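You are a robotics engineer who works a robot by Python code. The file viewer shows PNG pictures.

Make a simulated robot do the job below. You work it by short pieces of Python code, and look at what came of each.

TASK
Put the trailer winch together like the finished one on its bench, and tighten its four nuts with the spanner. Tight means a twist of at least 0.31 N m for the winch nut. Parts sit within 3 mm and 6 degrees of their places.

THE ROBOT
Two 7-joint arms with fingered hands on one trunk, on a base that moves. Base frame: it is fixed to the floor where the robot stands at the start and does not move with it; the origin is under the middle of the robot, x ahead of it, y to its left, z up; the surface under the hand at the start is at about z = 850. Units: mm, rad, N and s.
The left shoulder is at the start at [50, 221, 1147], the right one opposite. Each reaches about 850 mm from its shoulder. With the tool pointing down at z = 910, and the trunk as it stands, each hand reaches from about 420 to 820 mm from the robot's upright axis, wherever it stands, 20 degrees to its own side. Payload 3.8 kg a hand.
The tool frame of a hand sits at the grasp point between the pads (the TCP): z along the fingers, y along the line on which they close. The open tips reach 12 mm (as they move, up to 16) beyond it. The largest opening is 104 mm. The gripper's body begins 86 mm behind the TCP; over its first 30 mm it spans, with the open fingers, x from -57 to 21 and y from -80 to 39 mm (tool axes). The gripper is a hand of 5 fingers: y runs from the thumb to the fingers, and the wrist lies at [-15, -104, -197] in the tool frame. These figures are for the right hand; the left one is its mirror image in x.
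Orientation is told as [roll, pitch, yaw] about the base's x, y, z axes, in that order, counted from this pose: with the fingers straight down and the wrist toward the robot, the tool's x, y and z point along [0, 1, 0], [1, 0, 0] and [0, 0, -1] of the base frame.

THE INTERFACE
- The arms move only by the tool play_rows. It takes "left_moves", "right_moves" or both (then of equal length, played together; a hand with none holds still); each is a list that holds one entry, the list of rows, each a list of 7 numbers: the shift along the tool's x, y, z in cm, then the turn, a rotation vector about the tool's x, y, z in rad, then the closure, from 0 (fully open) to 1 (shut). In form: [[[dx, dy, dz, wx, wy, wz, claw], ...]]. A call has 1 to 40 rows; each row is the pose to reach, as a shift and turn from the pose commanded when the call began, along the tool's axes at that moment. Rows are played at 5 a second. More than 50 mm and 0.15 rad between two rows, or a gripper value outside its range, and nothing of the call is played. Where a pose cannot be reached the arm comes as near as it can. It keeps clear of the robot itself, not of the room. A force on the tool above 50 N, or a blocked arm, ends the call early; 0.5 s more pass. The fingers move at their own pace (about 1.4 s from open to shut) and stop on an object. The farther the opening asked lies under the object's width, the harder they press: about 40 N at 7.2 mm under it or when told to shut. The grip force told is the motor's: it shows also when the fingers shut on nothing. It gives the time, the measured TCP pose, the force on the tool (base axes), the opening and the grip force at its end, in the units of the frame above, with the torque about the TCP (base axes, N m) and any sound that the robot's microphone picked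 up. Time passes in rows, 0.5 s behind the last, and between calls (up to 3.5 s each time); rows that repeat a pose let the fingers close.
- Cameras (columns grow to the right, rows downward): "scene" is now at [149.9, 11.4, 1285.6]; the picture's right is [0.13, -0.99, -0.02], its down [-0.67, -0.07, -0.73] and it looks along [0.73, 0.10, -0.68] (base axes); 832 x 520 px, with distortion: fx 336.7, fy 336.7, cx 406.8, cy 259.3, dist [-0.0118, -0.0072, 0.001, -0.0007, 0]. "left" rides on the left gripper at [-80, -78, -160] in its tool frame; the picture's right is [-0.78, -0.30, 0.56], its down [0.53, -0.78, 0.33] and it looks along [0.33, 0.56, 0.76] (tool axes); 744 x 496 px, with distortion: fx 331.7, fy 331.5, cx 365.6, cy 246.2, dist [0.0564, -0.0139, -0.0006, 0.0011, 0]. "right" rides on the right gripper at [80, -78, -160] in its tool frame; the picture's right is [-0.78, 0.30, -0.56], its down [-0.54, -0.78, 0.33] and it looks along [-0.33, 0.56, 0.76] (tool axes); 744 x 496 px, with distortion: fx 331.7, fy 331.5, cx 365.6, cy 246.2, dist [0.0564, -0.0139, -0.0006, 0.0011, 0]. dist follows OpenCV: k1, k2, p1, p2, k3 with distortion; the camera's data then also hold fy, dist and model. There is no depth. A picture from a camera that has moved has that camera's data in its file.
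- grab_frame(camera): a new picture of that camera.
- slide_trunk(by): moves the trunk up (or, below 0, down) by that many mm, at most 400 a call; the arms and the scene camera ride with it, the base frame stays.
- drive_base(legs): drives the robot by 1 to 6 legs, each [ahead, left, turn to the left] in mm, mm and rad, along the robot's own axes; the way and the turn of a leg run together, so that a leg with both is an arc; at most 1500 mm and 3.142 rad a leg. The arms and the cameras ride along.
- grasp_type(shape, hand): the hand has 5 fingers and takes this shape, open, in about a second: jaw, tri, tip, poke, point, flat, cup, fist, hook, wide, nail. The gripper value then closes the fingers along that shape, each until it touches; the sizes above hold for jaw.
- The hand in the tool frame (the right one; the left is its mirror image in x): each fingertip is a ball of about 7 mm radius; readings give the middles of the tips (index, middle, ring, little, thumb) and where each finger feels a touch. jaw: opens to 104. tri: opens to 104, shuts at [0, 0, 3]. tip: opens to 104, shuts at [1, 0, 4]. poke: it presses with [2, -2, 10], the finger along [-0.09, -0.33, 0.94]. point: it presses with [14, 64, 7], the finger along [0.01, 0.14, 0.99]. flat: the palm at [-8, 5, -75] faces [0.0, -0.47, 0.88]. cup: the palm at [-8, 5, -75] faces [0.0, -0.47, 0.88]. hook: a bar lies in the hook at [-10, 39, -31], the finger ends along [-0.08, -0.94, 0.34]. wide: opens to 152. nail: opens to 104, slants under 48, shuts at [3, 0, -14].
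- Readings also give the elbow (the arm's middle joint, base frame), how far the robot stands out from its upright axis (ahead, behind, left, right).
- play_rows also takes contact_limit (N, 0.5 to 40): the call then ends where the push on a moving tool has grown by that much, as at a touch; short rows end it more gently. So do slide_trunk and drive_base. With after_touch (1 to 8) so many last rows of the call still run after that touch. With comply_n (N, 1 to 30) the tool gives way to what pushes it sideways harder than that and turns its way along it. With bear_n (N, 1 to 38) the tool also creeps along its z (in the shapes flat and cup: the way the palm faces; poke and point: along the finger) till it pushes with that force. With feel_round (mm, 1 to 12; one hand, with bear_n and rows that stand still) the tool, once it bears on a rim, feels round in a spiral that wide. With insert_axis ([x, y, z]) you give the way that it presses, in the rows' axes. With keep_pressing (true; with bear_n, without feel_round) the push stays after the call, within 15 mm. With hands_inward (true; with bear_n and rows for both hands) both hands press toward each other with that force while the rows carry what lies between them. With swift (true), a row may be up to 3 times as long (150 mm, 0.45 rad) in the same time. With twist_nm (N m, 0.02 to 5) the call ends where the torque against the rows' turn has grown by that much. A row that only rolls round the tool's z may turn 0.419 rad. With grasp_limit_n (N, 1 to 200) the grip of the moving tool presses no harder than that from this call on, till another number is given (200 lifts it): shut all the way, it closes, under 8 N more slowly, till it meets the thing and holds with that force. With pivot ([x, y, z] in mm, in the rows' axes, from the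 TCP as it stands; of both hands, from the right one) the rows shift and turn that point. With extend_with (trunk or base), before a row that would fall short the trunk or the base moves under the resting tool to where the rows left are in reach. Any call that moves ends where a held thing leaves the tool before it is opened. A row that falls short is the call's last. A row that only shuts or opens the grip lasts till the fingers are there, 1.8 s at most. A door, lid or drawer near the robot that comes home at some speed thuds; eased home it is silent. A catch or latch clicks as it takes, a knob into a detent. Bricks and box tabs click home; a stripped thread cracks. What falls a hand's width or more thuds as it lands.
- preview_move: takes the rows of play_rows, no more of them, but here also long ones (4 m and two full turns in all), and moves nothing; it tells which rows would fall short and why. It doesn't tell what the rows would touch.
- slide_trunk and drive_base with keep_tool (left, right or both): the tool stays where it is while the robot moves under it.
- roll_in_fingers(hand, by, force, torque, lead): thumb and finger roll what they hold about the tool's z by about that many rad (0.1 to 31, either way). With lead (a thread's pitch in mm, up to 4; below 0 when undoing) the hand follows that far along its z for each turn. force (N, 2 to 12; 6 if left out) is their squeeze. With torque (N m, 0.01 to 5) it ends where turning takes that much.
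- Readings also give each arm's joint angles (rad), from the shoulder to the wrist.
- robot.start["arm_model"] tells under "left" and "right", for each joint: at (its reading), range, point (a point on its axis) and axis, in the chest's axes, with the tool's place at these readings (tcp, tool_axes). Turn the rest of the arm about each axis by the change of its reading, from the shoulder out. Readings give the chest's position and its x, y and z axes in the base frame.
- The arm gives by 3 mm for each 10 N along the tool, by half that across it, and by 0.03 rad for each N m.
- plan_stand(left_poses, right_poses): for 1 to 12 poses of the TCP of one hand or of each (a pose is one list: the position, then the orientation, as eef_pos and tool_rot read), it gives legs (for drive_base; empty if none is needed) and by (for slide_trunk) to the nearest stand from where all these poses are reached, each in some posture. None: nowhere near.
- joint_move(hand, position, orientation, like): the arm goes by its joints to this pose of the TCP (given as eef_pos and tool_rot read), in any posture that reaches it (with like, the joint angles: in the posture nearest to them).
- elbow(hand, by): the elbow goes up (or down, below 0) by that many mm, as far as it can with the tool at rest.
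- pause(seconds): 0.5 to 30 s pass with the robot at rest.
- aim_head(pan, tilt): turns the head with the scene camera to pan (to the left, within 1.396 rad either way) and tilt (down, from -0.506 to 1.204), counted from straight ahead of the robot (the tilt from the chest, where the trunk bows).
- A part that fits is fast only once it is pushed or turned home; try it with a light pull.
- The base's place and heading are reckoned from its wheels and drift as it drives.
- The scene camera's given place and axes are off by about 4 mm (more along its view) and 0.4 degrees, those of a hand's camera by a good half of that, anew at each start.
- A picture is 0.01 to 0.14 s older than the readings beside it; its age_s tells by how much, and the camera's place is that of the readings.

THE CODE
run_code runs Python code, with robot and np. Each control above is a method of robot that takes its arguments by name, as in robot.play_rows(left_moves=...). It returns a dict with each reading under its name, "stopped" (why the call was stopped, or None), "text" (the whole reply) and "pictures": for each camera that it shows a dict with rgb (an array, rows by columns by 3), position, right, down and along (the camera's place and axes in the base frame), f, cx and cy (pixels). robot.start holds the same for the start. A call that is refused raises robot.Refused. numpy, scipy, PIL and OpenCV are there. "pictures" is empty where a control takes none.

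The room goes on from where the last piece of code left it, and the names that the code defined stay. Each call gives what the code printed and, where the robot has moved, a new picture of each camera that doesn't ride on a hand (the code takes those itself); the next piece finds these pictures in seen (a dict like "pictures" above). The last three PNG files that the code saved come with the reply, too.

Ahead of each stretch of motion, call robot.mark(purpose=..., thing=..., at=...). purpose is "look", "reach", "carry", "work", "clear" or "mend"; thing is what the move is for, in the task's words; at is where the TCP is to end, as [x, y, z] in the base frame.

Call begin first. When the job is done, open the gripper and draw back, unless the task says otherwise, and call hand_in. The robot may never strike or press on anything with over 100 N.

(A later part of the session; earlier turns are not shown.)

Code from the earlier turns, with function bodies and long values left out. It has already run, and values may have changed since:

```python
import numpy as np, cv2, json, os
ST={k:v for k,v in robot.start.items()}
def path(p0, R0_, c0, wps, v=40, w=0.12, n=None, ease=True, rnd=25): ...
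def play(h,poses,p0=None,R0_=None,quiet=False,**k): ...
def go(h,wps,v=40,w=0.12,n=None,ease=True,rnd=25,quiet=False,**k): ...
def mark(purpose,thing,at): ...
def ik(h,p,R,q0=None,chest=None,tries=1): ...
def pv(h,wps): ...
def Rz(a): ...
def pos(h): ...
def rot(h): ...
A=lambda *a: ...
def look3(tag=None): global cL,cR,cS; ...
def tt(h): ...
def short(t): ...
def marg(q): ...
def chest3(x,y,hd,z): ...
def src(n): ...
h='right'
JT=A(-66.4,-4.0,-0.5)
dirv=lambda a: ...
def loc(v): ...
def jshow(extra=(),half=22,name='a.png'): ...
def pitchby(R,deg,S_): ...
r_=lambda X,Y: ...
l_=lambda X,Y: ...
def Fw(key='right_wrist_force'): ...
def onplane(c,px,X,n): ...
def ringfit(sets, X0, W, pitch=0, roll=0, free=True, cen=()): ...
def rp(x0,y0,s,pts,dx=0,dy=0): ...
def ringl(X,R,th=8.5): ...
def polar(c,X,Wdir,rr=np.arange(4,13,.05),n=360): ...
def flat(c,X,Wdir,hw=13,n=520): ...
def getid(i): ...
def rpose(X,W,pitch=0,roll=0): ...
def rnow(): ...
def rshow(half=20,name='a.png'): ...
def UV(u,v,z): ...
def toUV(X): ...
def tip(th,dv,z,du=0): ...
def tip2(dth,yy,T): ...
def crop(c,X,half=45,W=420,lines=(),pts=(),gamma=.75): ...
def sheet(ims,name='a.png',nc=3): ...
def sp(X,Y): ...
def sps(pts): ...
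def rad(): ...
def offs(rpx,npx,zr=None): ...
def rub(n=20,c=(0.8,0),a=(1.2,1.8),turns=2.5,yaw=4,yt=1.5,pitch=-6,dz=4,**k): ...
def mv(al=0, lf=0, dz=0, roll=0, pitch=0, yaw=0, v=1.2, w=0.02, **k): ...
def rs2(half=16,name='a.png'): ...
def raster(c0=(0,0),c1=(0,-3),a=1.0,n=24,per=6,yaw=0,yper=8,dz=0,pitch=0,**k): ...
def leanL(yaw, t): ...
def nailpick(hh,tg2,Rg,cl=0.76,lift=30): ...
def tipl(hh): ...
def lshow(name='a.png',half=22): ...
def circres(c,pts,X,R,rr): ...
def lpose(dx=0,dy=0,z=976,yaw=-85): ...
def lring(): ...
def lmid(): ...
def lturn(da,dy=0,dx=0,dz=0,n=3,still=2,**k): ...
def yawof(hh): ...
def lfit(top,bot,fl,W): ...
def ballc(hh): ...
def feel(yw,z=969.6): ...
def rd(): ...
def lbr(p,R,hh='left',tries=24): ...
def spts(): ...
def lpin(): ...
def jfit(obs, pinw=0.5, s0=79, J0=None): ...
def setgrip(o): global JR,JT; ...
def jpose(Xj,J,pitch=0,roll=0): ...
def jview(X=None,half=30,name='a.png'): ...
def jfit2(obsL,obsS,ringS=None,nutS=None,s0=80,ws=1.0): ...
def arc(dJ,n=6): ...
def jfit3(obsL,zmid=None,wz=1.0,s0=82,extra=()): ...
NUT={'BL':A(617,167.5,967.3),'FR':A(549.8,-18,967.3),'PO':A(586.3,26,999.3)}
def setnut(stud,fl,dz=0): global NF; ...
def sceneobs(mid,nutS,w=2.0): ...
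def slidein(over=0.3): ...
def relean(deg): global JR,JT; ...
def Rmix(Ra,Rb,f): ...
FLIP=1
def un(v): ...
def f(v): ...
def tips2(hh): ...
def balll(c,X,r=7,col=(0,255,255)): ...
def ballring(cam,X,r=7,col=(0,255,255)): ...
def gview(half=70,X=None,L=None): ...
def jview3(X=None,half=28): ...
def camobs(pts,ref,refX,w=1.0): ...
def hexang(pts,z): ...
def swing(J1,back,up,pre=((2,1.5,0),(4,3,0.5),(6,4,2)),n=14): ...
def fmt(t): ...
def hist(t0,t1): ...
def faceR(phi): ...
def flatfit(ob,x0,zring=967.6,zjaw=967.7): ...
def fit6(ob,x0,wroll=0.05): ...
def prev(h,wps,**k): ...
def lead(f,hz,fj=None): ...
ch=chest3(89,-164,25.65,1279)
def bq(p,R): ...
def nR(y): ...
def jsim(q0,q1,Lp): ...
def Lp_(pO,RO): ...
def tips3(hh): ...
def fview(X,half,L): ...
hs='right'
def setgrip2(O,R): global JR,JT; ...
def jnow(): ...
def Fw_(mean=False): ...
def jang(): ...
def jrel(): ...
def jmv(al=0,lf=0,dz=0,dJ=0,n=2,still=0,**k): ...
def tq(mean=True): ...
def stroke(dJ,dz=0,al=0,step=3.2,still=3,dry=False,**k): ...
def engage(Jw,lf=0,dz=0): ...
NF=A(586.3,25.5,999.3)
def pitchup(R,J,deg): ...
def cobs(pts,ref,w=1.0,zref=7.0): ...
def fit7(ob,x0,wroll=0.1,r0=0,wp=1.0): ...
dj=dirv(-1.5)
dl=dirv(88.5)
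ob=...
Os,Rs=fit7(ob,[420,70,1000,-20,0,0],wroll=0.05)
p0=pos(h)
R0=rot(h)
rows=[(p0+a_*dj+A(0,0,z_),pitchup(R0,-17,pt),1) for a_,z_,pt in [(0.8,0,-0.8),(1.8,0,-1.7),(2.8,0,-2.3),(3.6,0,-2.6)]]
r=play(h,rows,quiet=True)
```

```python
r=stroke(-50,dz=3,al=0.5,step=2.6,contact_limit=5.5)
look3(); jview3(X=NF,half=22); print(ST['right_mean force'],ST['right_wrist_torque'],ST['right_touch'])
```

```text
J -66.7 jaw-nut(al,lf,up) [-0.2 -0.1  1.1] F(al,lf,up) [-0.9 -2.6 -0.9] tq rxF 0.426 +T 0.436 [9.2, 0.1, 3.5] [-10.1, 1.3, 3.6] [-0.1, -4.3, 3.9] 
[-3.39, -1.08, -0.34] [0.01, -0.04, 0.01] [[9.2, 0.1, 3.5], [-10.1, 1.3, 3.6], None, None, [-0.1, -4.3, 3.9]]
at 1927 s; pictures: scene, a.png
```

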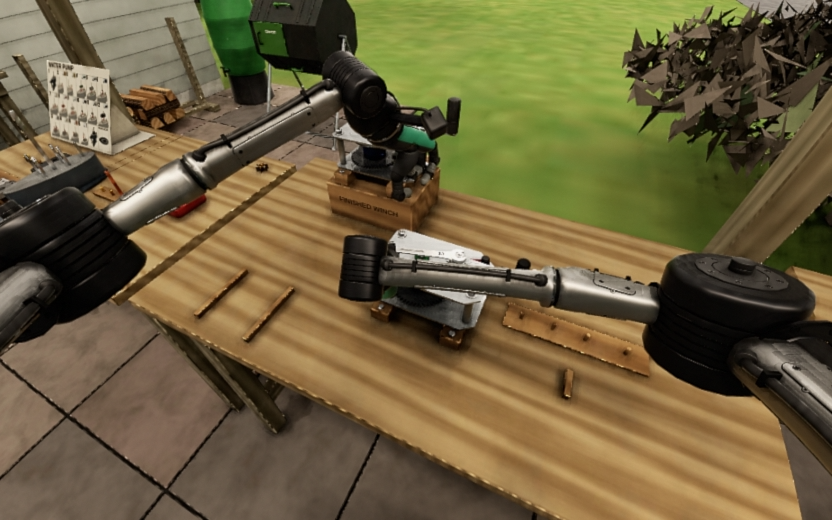

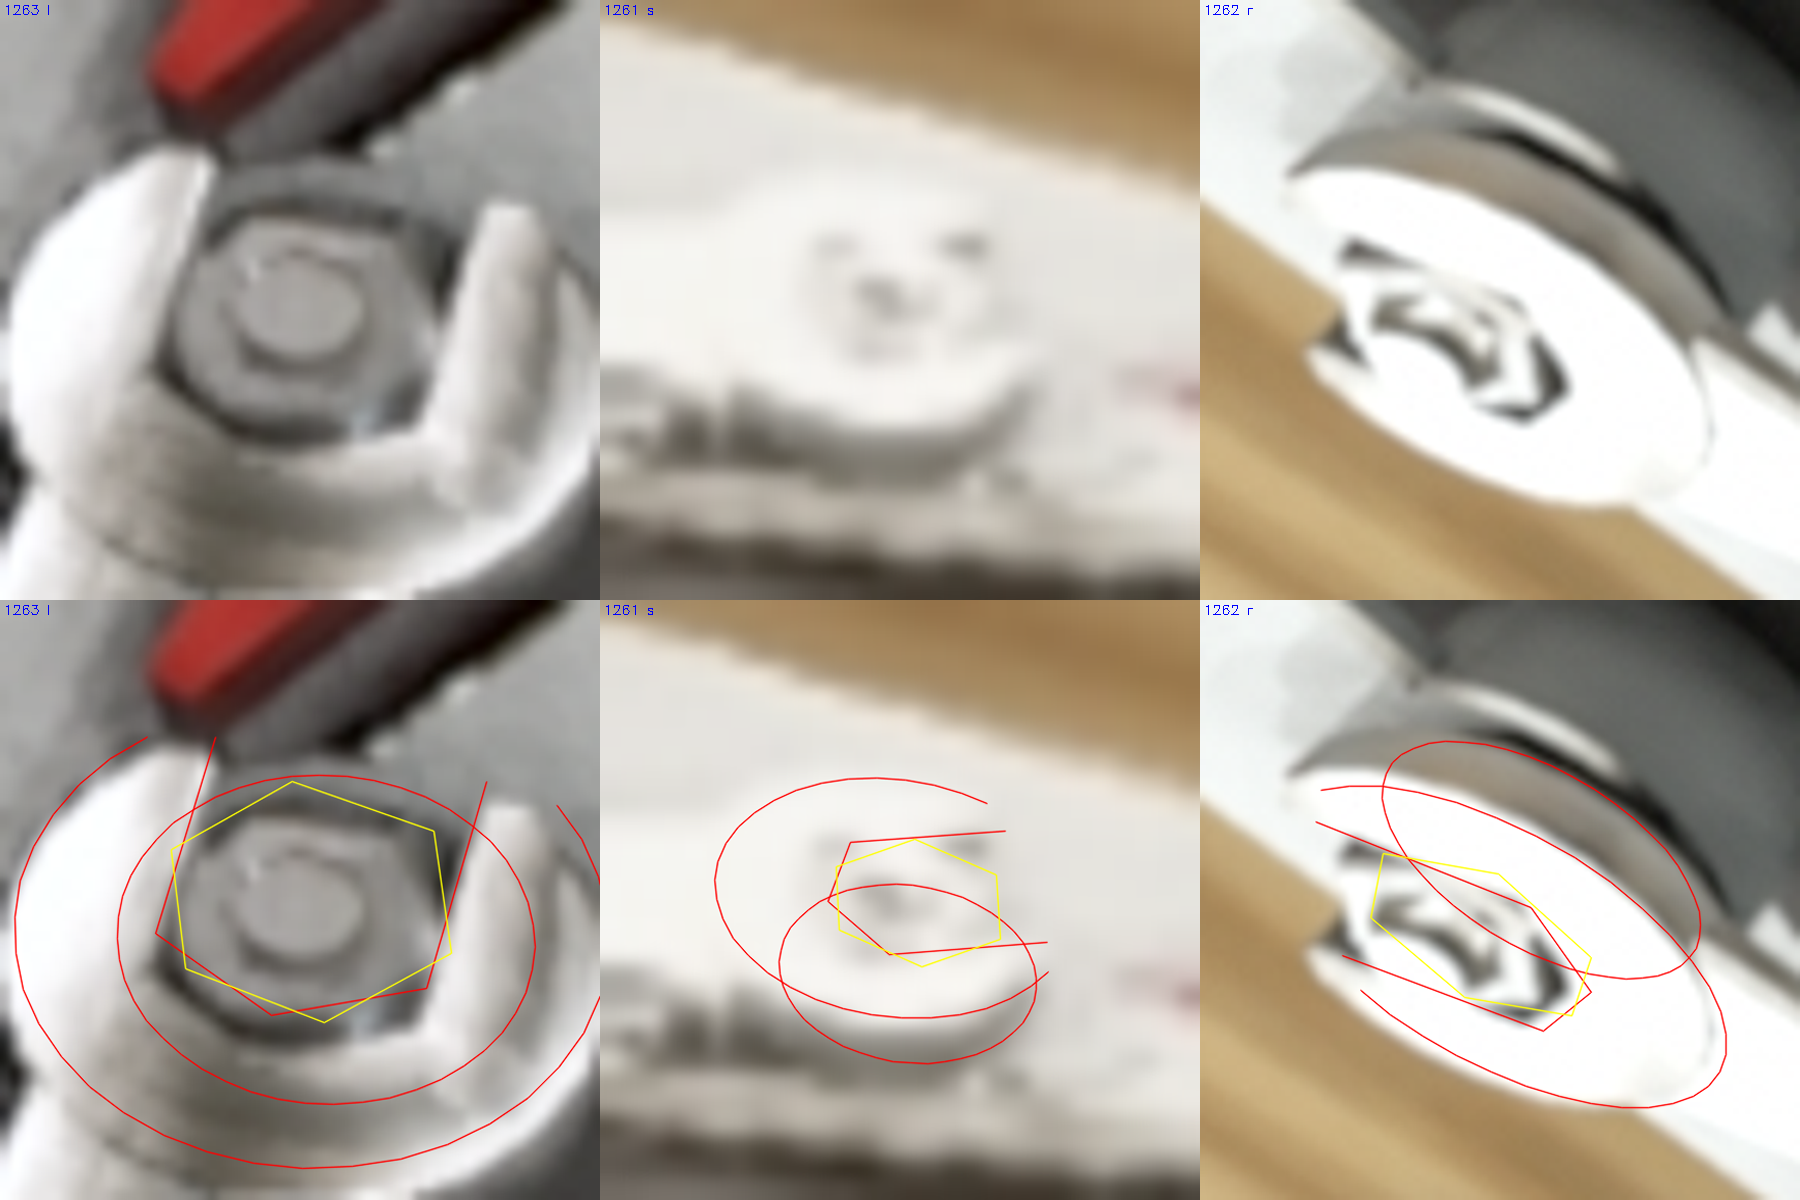

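```python
mark('clear','spanner',pos(h)-16*dirv(-47))
r=jmv(-0.5,0,0,dJ=5.5,n=3,still=2); print(tq())
look3(); jview3(X=NF,half=22)
```

```text
J -61.5 jaw-nut(al,lf,up) [0.3 2.3 0.4] F(al,lf,up) [-0.1  0.6 -0.7] mean [-0.7  0.6 -0.4] [8.6, 0.1, 4.1] [-9.4, 1.7, 4.3] [-0.5, -3.8, 3.4] 
tq rxF -0.055 +T -0.035
at 1928 s; pictures: scene, a.png
```

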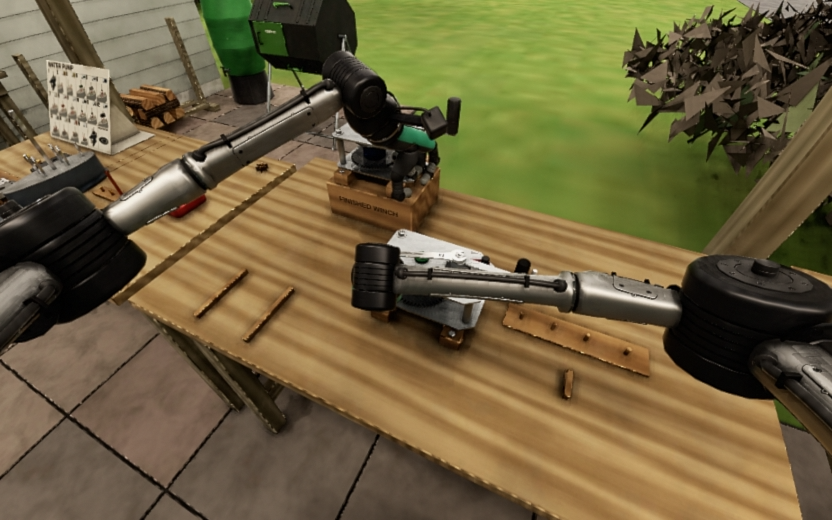

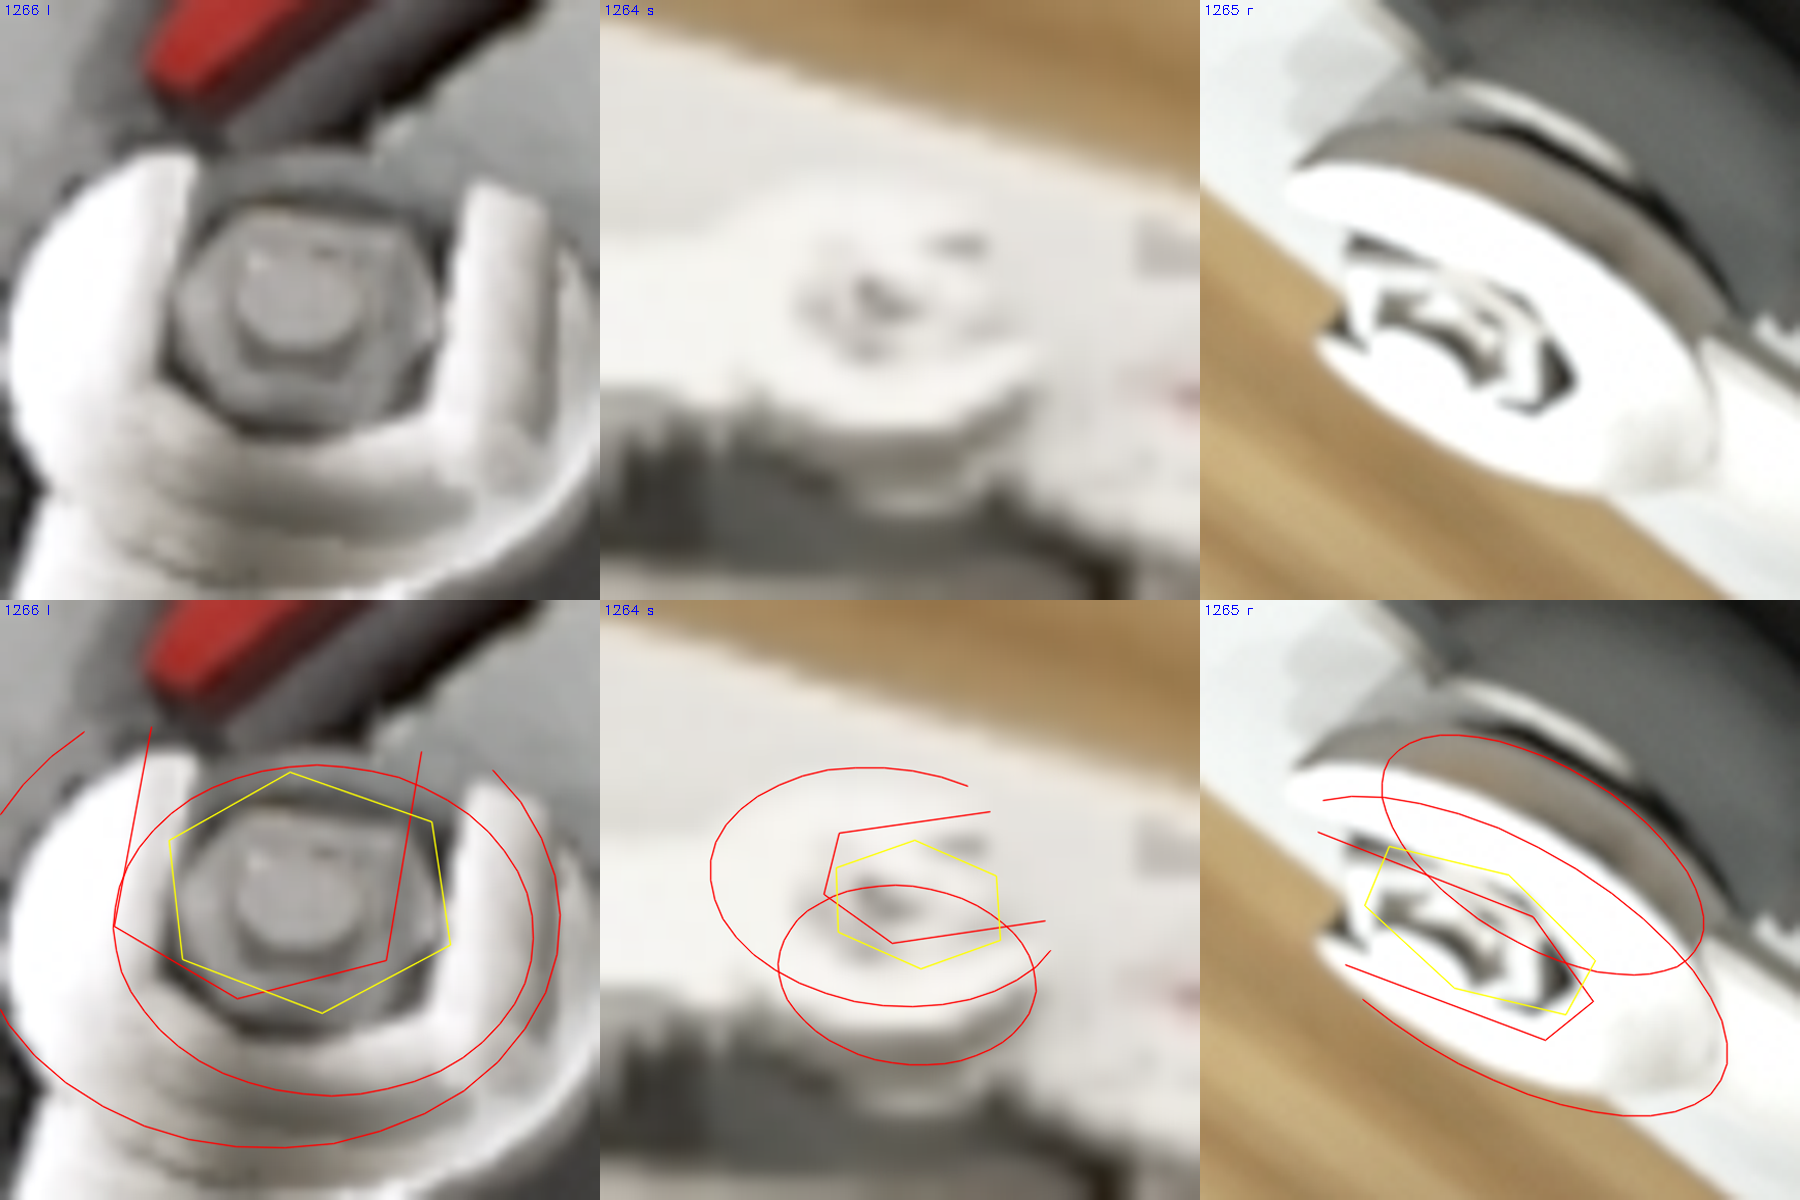

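```python
p0=pos(h); R0=rot(h); dj=dirv(-46); dl=dirv(44)
rows=[(p0-s_*dj-l_*dl+A(0,0,z_),pitchup(R0,-61,pt),1) for s_,l_,z_,pt in [(1.5,0.5,0,0.3),(4.5,1,0,0.9),(8,1,0.5,1.5),(12,1,1.5,2),(16,1,3.5,2.4),(19,1,6,2.6),(20,1,7,2.6)]]
r=play(h,rows,quiet=True,contact_limit=4); print(r['stopped'],jrel(),tt(h),ST['right_joint angles'])
look3(); jview3(half=28)
FR=NUT['FR']
for Js in ([-30,2,30,62,40,20,0,-20,-40,-55],):
    wps=[jpose(FR-25*dirv(J_+15)+A(0,0,40),J_) for J_ in Js[:4]]+[jpose(FR,J_) for J_ in Js[3:]]
    print(short(pv(h,wps)))
    q=np.array(ST['right_joint angles'])
    for J_ in list(range(-50,63,14))+list(range(48,-60,-14)):
        e_,q=ik(h,*jpose(FR,J_),q0=q,chest=ch); print(J_,round(e_,1),q.round(2),marg(q).min().round(2))
```

```text
None J -61.2 jaw-nut(al,lf,up) [-18.7   0.4  12.1] F(al,lf,up) [-0.2 -0.6 -0.1] [8.6, -0.1, 4.2] [-9.1, -0.9, 4.0] [1.5, -4.9, 3.9] [1.276, 0.159, -1.627, 1.663, 0.499, -1.382, -1.614]
right : row 3, 4, 5, 6, 7, 8 (row 3: joint 3, 7 at its end (1 is at the shoulder); short by 62.0 mm and 0.436 rad; another posture of the arm reaches the last pose)
-50 0.0 [ 1.2   0.46 -1.77  2.04  0.29 -1.24 -1.57] 0.47
-36 0.0 [ 1.26  0.64 -1.85  2.18  0.3  -1.02 -1.73] 0.34
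-22 0.0 [ 1.36  0.82 -1.96  2.25  0.36 -0.74 -1.96] 0.26
-8 0.0 [ 1.62  0.91 -2.21  2.26  0.55 -0.41 -2.24] 0.26
6 5.5 [ 1.94  0.85 -2.57  2.2   1.24 -0.08 -3.  ] 0.0
20 64.3 [ 1.89  0.86 -2.57  2.21  1.04 -0.08 -3.  ] 0.0
34 124.0 [ 1.82  0.83 -2.57  2.16  0.84 -0.03 -3.  ] 0.0
48 0.0 [ 1.74  0.9  -2.29  1.66 -0.6   1.03 -1.82] 0.28
62 0.0 [ 1.69  0.77 -2.25  1.41 -0.59  1.29 -2.03] 0.32
48 0.0 [ 1.73  0.91 -2.27  1.66 -0.61  1.04 -1.8 ] 0.3
34 0.0 [ 1.73  1.02 -2.27  1.88 -0.71  0.78 -1.54] 0.3
20 0.0 [ 1.72  1.06 -2.27  2.06 -0.93  0.5  -1.15] 0.3
6 0.0 [ 1.68  1.03 -2.26  2.19 -1.62  0.29 -0.28] 0.3
-8 0.0 [ 1.31  1.01 -1.89  2.26 -2.41  0.51  0.57] 0.26
-22 0.0 [ 0.79  0.86 -1.39  2.25 -2.68  0.88  0.74] 0.18
-36 0.0 [ 1.23  0.65 -1.82  2.18 -2.85  1.02  1.39] 0.02
-50 0.0 [ 1.61  0.31 -2.13  2.04 -2.72  1.11  1.94] 0.14
at 1930 s; pictures: scene, a.png
```

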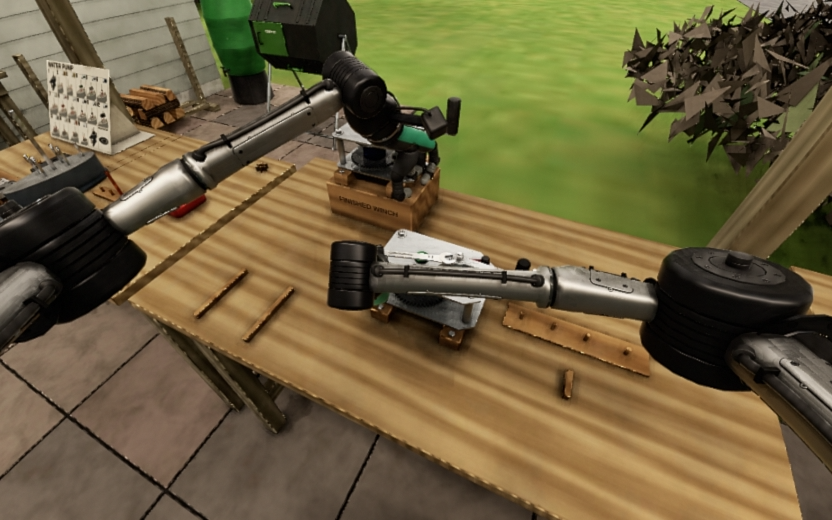

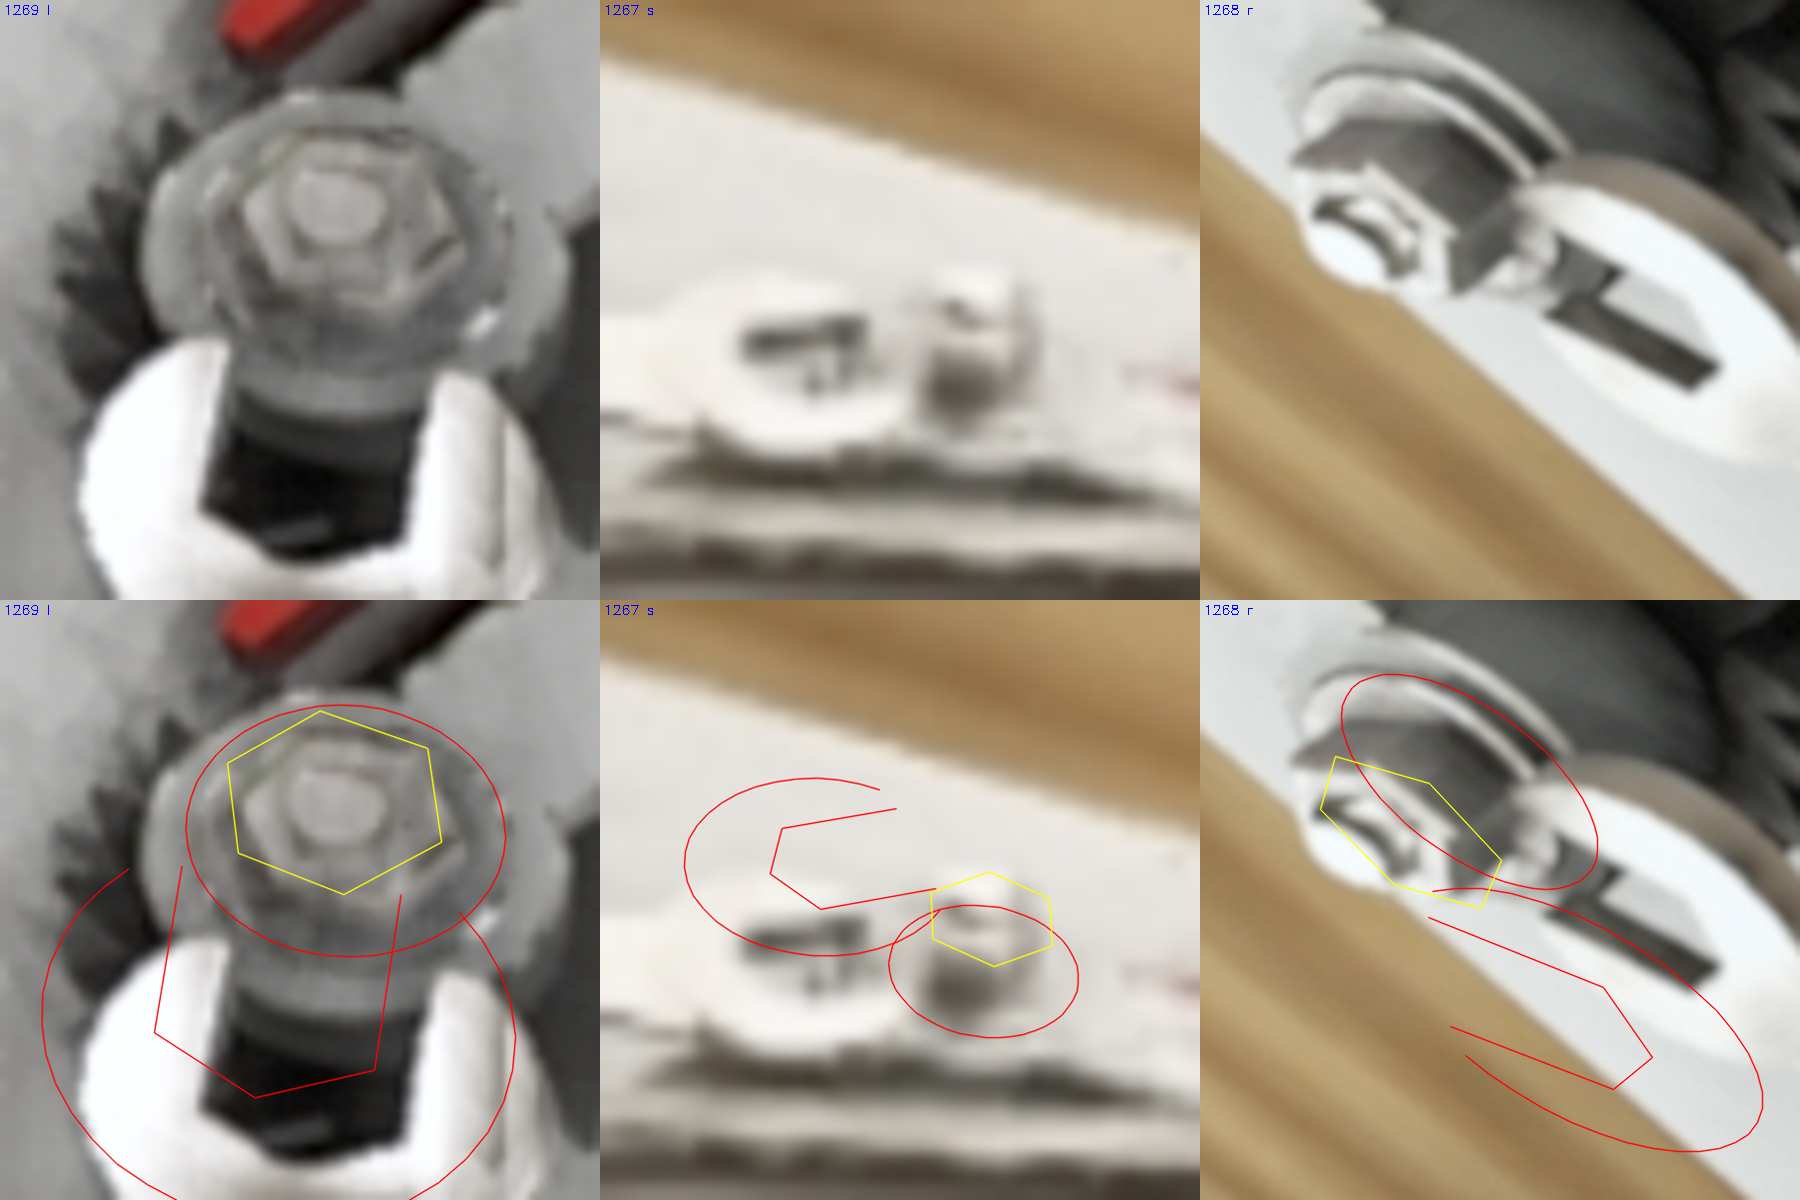

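```python
NFsave=NF.copy()
ob=cobs([(232,345,'tipL'),(200,512,'inL'),(280,562,'throat'),(405,545,'inR'),(438,373,'tipR')],(336,205))+cobs([(1515,205,'tipR'),(1680,285,'inR'),(1720,370,'throat'),(1693,393,'inL'),(1545,318,'tipL')],(1343,256),0.6)
Os,Rs=fit7(ob,[500,150,1000,-62,0,0],wroll=0.05); setgrip2(Os,Rs); print(JT,JR.round(2),jrel())
for roll_ in (0,5,10):
    wps=[jpose(FR-25*dirv(J_+15)+A(0,0,30),J_,0,roll_) for J_ in (-40,-15)]+[jpose(FR-20*dirv(17.5)+A(0,0,5),2,0,roll_)]+[jpose(FR,J_,0,roll_) for J_ in (2,-15,-35,-58)]
    q=np.array(ST['right_joint angles']); o_=[]
    for p_,R_ in wps: e_,q=ik(h,p_,R_,q0=q,chest=ch); o_.append(q.round(2).tolist())
    print(roll_,short(pv(h,wps)),o_[2],o_[3])
for dy in (-100,-180):
    c2=chest3(89+0.126*-dy,-164+dy,25.65,1279); q=np.array(ST['right_joint angles'])
    for J_ in (-58,-30,2,10): e_,q=ik(h,*jpose(FR,J_),q0=q,chest=c2); print(dy,J_,round(e_,1),q.round(2),marg(q).min().round(2))
```

```text
left off [1.1 2.3]
right off [-7.4 -0.5]
J pitch roll [-61.8  -4.5  -6.7] res [-0.6  0.9 -0.4 -0.9  1.3  0.5  0.1 -0.5 -0.4  0.9  1.5  0.8 -0.6  0.8 -0.5 -0.9 -1.4 -0.5 -0.1 -0.3 -0.3  0.  -0.1  0.2] jaw [571.8  39.6 996.7] pin [33.  -0.2 -4. ]
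[120.05   5.13  -1.33] [[ 1.    0.07  0.05]
 [ 0.06 -0.07 -1.  ]
 [-0.06  1.   -0.08]] J -61.8 jaw-nut(al,lf,up) [-20.2  -0.8  -2.6] F(al,lf,up) [-0.2 -0.6 -0.1]
0 every row is in reach [1.61, 1.06, -2.28, 2.3, 0.48, -0.27, -2.51] [1.61, 1.02, -2.27, 2.23, 0.58, -0.23, -2.59]
5 every row is in reach [1.55, 1.07, -2.28, 2.28, 0.08, -0.19, -2.18] [1.56, 1.04, -2.27, 2.21, 0.12, -0.14, -2.19]
10 every row is in reach [1.41, 1.11, -2.18, 2.24, -0.4, -0.13, -1.78] [1.39, 1.08, -2.14, 2.17, -0.4, -0.09, -1.77]
-100 -58 0.0 [ 1.21 -0.02 -1.77  1.52  0.31 -1.37 -1.55] 0.38
-100 -30 0.0 [ 1.32  0.33 -1.91  1.93  0.26 -1.02 -1.73] 0.58
-100 2 0.0 [ 1.66  0.6  -2.25  2.06  0.25 -0.3  -1.97] 0.31
-100 10 0.0 [ 1.71  0.64 -2.31  2.02  0.59 -0.11 -2.4 ] 0.26
-180 -58 0.0 [ 1.07 -0.3  -1.61  1.08  0.21 -1.27 -1.73] 0.1
-180 -30 0.0 [ 1.14  0.11 -1.71  1.64  0.29 -1.03 -1.95] 0.51
-180 2 0.0 [ 1.53  0.4  -2.07  1.85  0.56 -0.37 -2.23] 0.49
-180 10 0.0 [ 1.68  0.38 -2.24  1.83  0.61 -0.14 -2.26] 0.33
at 1930 s; pictures: scene
```

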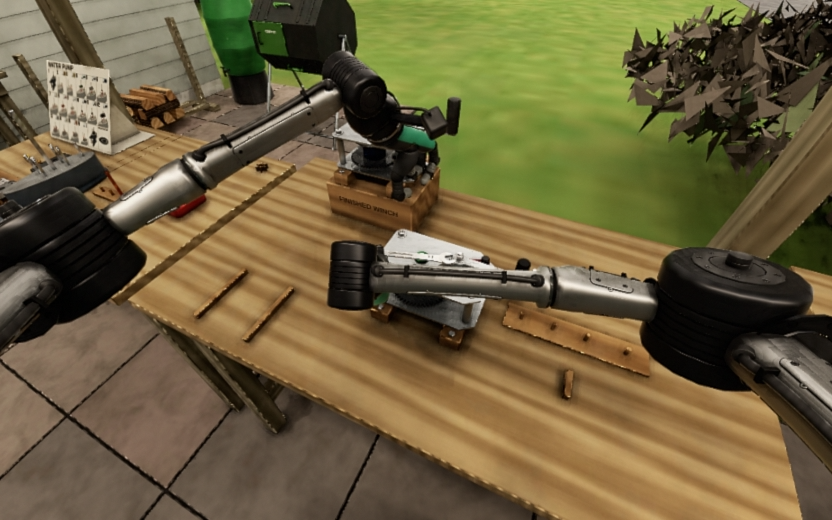

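```python
NF=FR.copy(); Jn=47.5
pH,RH=jpose(NF-24*dirv(17.5)+A(0,0,17),2,1,2)
wr=[(pos(h)-4*dirv(-55)+A(0,0,12),pitchup(rot(h),-61,2),1),(*jpose(UV(-48,-62,1012),-38,1,-2),1),(*jpose(UV(-68,-105,998),-8,1,1),1),(pH,RH,1)]
rows=path(pos(h),rot(h),1,wr,11,0.06,None,True,12); pv1=short(pv(h,[(a,b) for a,b,c in rows])); print(len(rows),pv1)
if pv1.startswith('every'):
    mark('carry','spanner',pH)
    r=play(h,rows,quiet=True); print(r['stopped'],jrel(),tt(h),ST['right_joint angles'])
    look3(); jview3(half=30)
```

```text
24 every row is in reach
None J 1.8 jaw-nut(al,lf,up) [-24.2  -0.2  17.3] F(al,lf,up) [-0.9  0.3 -0.3] [9.1, 0.0, 3.8] [-8.7, -1.2, 3.7] [1.0, -4.9, 3.0] [1.616, 1.063, -2.281, 2.33, 0.325, -0.276, -2.374]
at 1935 s; pictures: scene, a.png
```

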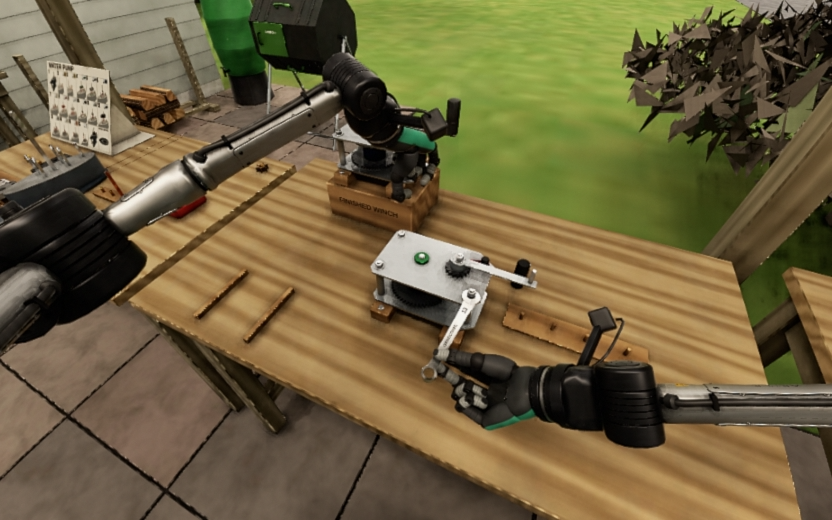

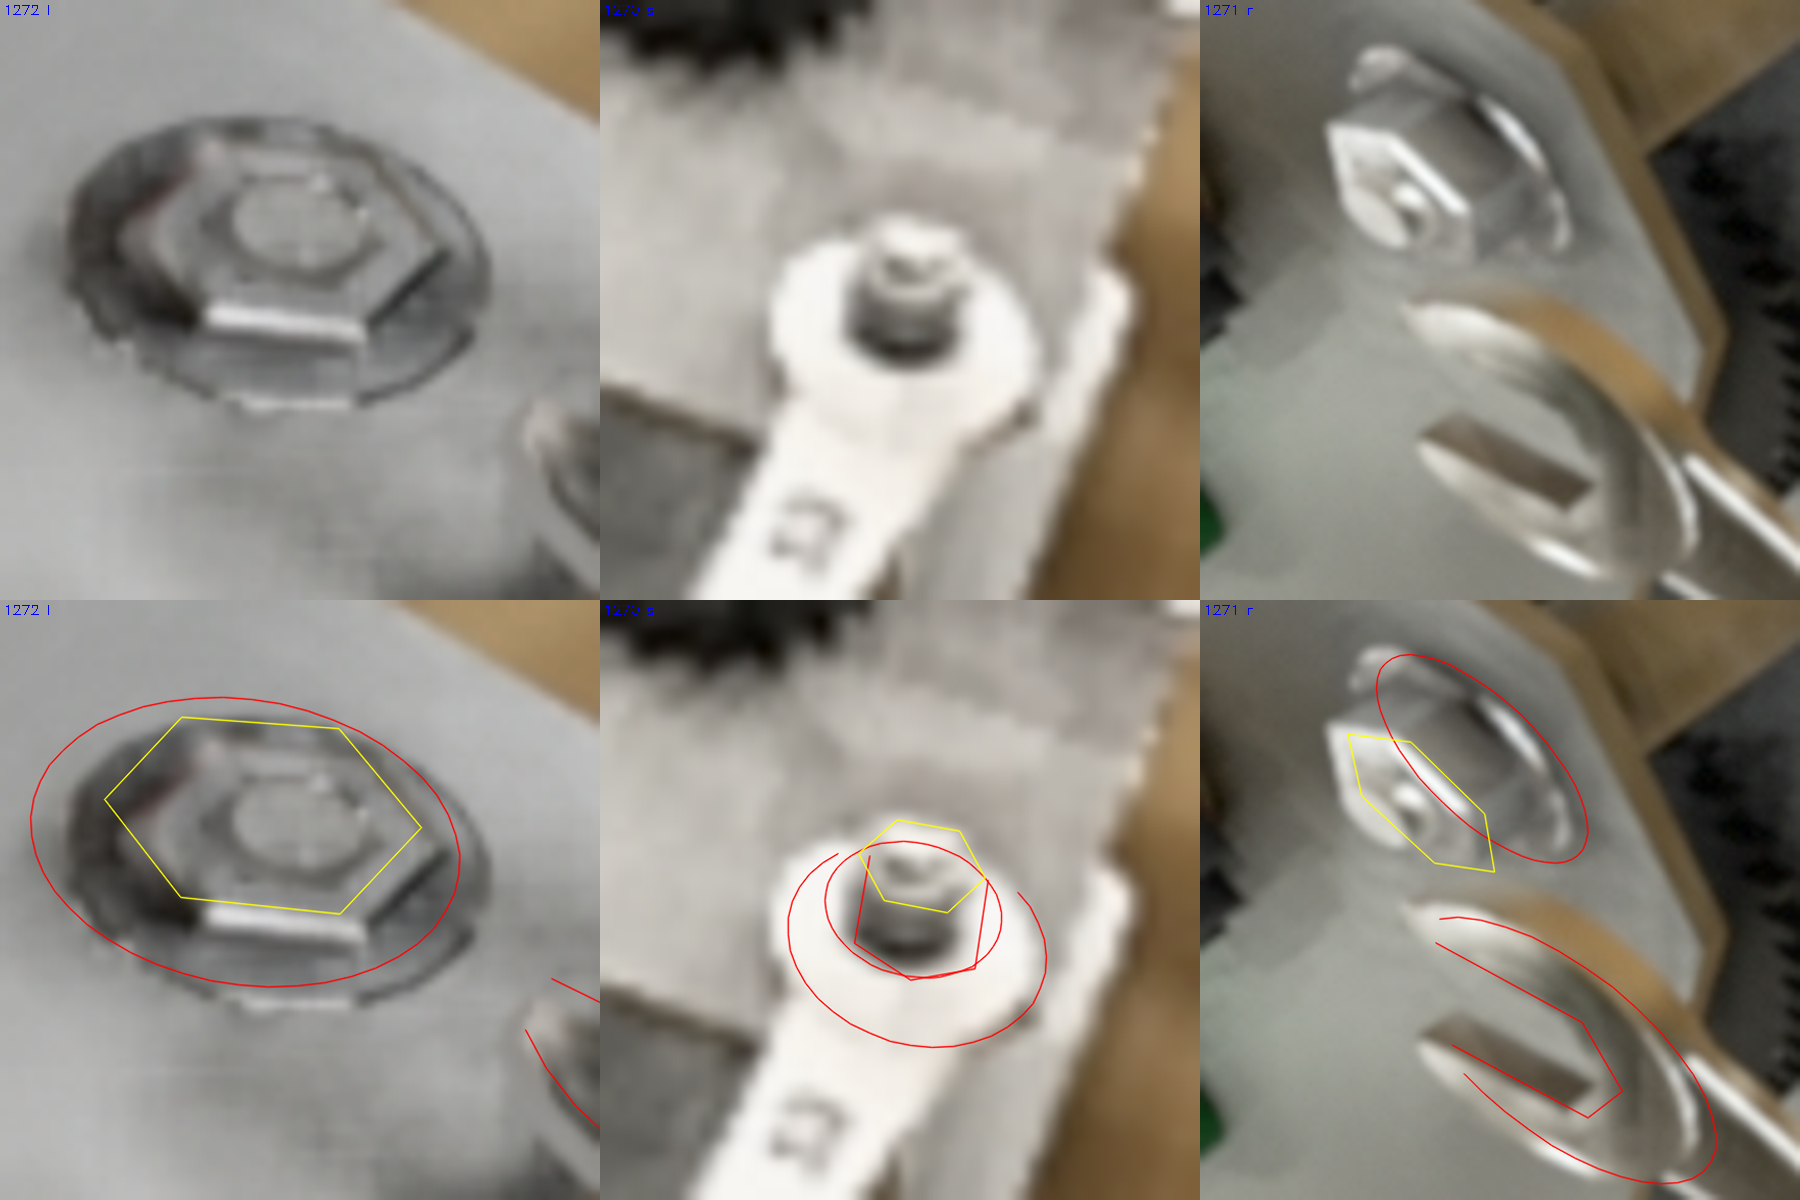

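```python
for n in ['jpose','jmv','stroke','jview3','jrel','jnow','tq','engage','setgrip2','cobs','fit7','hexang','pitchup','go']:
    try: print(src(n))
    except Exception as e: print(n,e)
print(NF,Jn,FLIP,hs,h)
print(jrel())
```

```text
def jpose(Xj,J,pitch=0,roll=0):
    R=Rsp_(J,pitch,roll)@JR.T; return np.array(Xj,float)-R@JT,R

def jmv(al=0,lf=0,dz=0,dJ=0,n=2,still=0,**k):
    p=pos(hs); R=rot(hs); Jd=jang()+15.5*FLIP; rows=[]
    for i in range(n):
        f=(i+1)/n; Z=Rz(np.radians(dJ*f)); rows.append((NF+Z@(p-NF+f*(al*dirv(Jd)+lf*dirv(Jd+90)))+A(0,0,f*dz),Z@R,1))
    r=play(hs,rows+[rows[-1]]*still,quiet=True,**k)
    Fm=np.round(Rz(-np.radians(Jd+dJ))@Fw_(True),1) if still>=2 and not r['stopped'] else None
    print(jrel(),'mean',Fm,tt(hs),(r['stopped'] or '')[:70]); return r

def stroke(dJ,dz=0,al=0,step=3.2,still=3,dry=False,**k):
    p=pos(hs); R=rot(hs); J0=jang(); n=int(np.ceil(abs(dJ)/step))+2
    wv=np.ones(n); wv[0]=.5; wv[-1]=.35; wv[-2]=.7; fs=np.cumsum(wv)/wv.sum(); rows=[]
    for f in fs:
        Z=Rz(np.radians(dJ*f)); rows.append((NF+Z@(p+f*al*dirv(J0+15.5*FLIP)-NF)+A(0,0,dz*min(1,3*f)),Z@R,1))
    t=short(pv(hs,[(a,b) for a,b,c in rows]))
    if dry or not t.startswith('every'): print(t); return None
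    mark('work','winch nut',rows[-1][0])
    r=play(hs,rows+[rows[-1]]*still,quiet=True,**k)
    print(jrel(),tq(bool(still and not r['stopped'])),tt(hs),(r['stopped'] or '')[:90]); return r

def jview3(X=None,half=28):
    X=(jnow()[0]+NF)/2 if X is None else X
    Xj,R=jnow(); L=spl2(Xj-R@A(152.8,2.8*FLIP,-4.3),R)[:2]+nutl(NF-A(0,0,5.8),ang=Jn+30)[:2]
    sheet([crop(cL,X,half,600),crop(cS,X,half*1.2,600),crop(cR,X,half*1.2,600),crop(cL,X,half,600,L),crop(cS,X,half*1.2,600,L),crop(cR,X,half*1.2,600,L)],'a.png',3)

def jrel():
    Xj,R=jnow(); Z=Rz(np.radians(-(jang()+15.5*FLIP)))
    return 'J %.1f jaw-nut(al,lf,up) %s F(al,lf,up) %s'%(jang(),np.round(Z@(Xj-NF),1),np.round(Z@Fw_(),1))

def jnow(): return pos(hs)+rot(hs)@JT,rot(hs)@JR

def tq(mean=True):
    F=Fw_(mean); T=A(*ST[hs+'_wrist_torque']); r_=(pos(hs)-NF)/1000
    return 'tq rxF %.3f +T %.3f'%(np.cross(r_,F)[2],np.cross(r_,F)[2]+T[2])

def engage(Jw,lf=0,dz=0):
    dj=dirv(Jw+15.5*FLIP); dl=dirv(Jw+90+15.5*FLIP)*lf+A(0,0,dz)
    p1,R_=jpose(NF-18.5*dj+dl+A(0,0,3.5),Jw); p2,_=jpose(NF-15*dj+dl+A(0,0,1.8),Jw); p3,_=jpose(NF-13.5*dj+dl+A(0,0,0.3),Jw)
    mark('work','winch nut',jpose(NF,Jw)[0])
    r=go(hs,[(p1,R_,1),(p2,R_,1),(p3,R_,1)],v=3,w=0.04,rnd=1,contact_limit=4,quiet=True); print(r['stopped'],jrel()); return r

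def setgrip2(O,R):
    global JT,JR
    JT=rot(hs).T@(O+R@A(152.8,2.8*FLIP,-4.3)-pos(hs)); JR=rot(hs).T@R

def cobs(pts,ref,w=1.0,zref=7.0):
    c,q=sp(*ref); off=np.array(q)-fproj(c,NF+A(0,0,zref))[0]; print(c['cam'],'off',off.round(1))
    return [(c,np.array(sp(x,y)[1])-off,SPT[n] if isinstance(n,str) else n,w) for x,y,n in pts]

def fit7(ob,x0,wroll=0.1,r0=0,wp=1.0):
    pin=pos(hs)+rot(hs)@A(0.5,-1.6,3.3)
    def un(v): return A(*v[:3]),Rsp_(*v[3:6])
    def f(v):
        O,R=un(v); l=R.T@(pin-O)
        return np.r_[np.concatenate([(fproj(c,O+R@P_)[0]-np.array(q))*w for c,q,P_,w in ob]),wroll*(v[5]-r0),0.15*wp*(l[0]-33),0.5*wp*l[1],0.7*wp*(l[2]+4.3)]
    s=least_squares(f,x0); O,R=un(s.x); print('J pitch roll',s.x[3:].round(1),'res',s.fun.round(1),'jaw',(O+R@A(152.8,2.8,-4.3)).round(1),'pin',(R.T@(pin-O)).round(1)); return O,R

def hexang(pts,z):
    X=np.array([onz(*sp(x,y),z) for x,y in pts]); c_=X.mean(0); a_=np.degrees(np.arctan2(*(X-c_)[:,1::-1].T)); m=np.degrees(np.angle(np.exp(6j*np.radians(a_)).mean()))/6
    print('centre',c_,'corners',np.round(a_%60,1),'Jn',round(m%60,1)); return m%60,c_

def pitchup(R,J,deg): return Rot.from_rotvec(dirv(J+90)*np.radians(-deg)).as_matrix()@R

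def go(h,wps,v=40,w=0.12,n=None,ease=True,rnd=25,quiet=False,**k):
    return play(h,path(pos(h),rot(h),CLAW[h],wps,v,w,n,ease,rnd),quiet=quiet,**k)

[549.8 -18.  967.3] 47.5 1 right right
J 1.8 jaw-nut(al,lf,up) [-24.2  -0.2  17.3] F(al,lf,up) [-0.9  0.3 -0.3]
at 1935 s; pictures: none, as the robot has not moved
```

```python
J=2.0; dj=dirv(J+15.5)
mark('work','winch nut',jpose(NF,J)[0])
r=go(h,[(*jpose(NF-18*dj+A(0,0,11),J),1),(*jpose(NF-14.5*dj+A(0,0,3),J),1)],v=3.5,w=0.03,contact_limit=4,quiet=True)
print(r['stopped'],jrel(),tt(h))
look3(); jview3(half=24)
```

```text
None J 1.9 jaw-nut(al,lf,up) [-15.3  -0.4   1.9] F(al,lf,up) [ 0.5 -0.4 -1.2] [9.0, 0.3, 4.3] [-8.5, -0.4, 4.2] [0.2, -5.0, 2.4]
at 1937 s; pictures: scene, a.png
```

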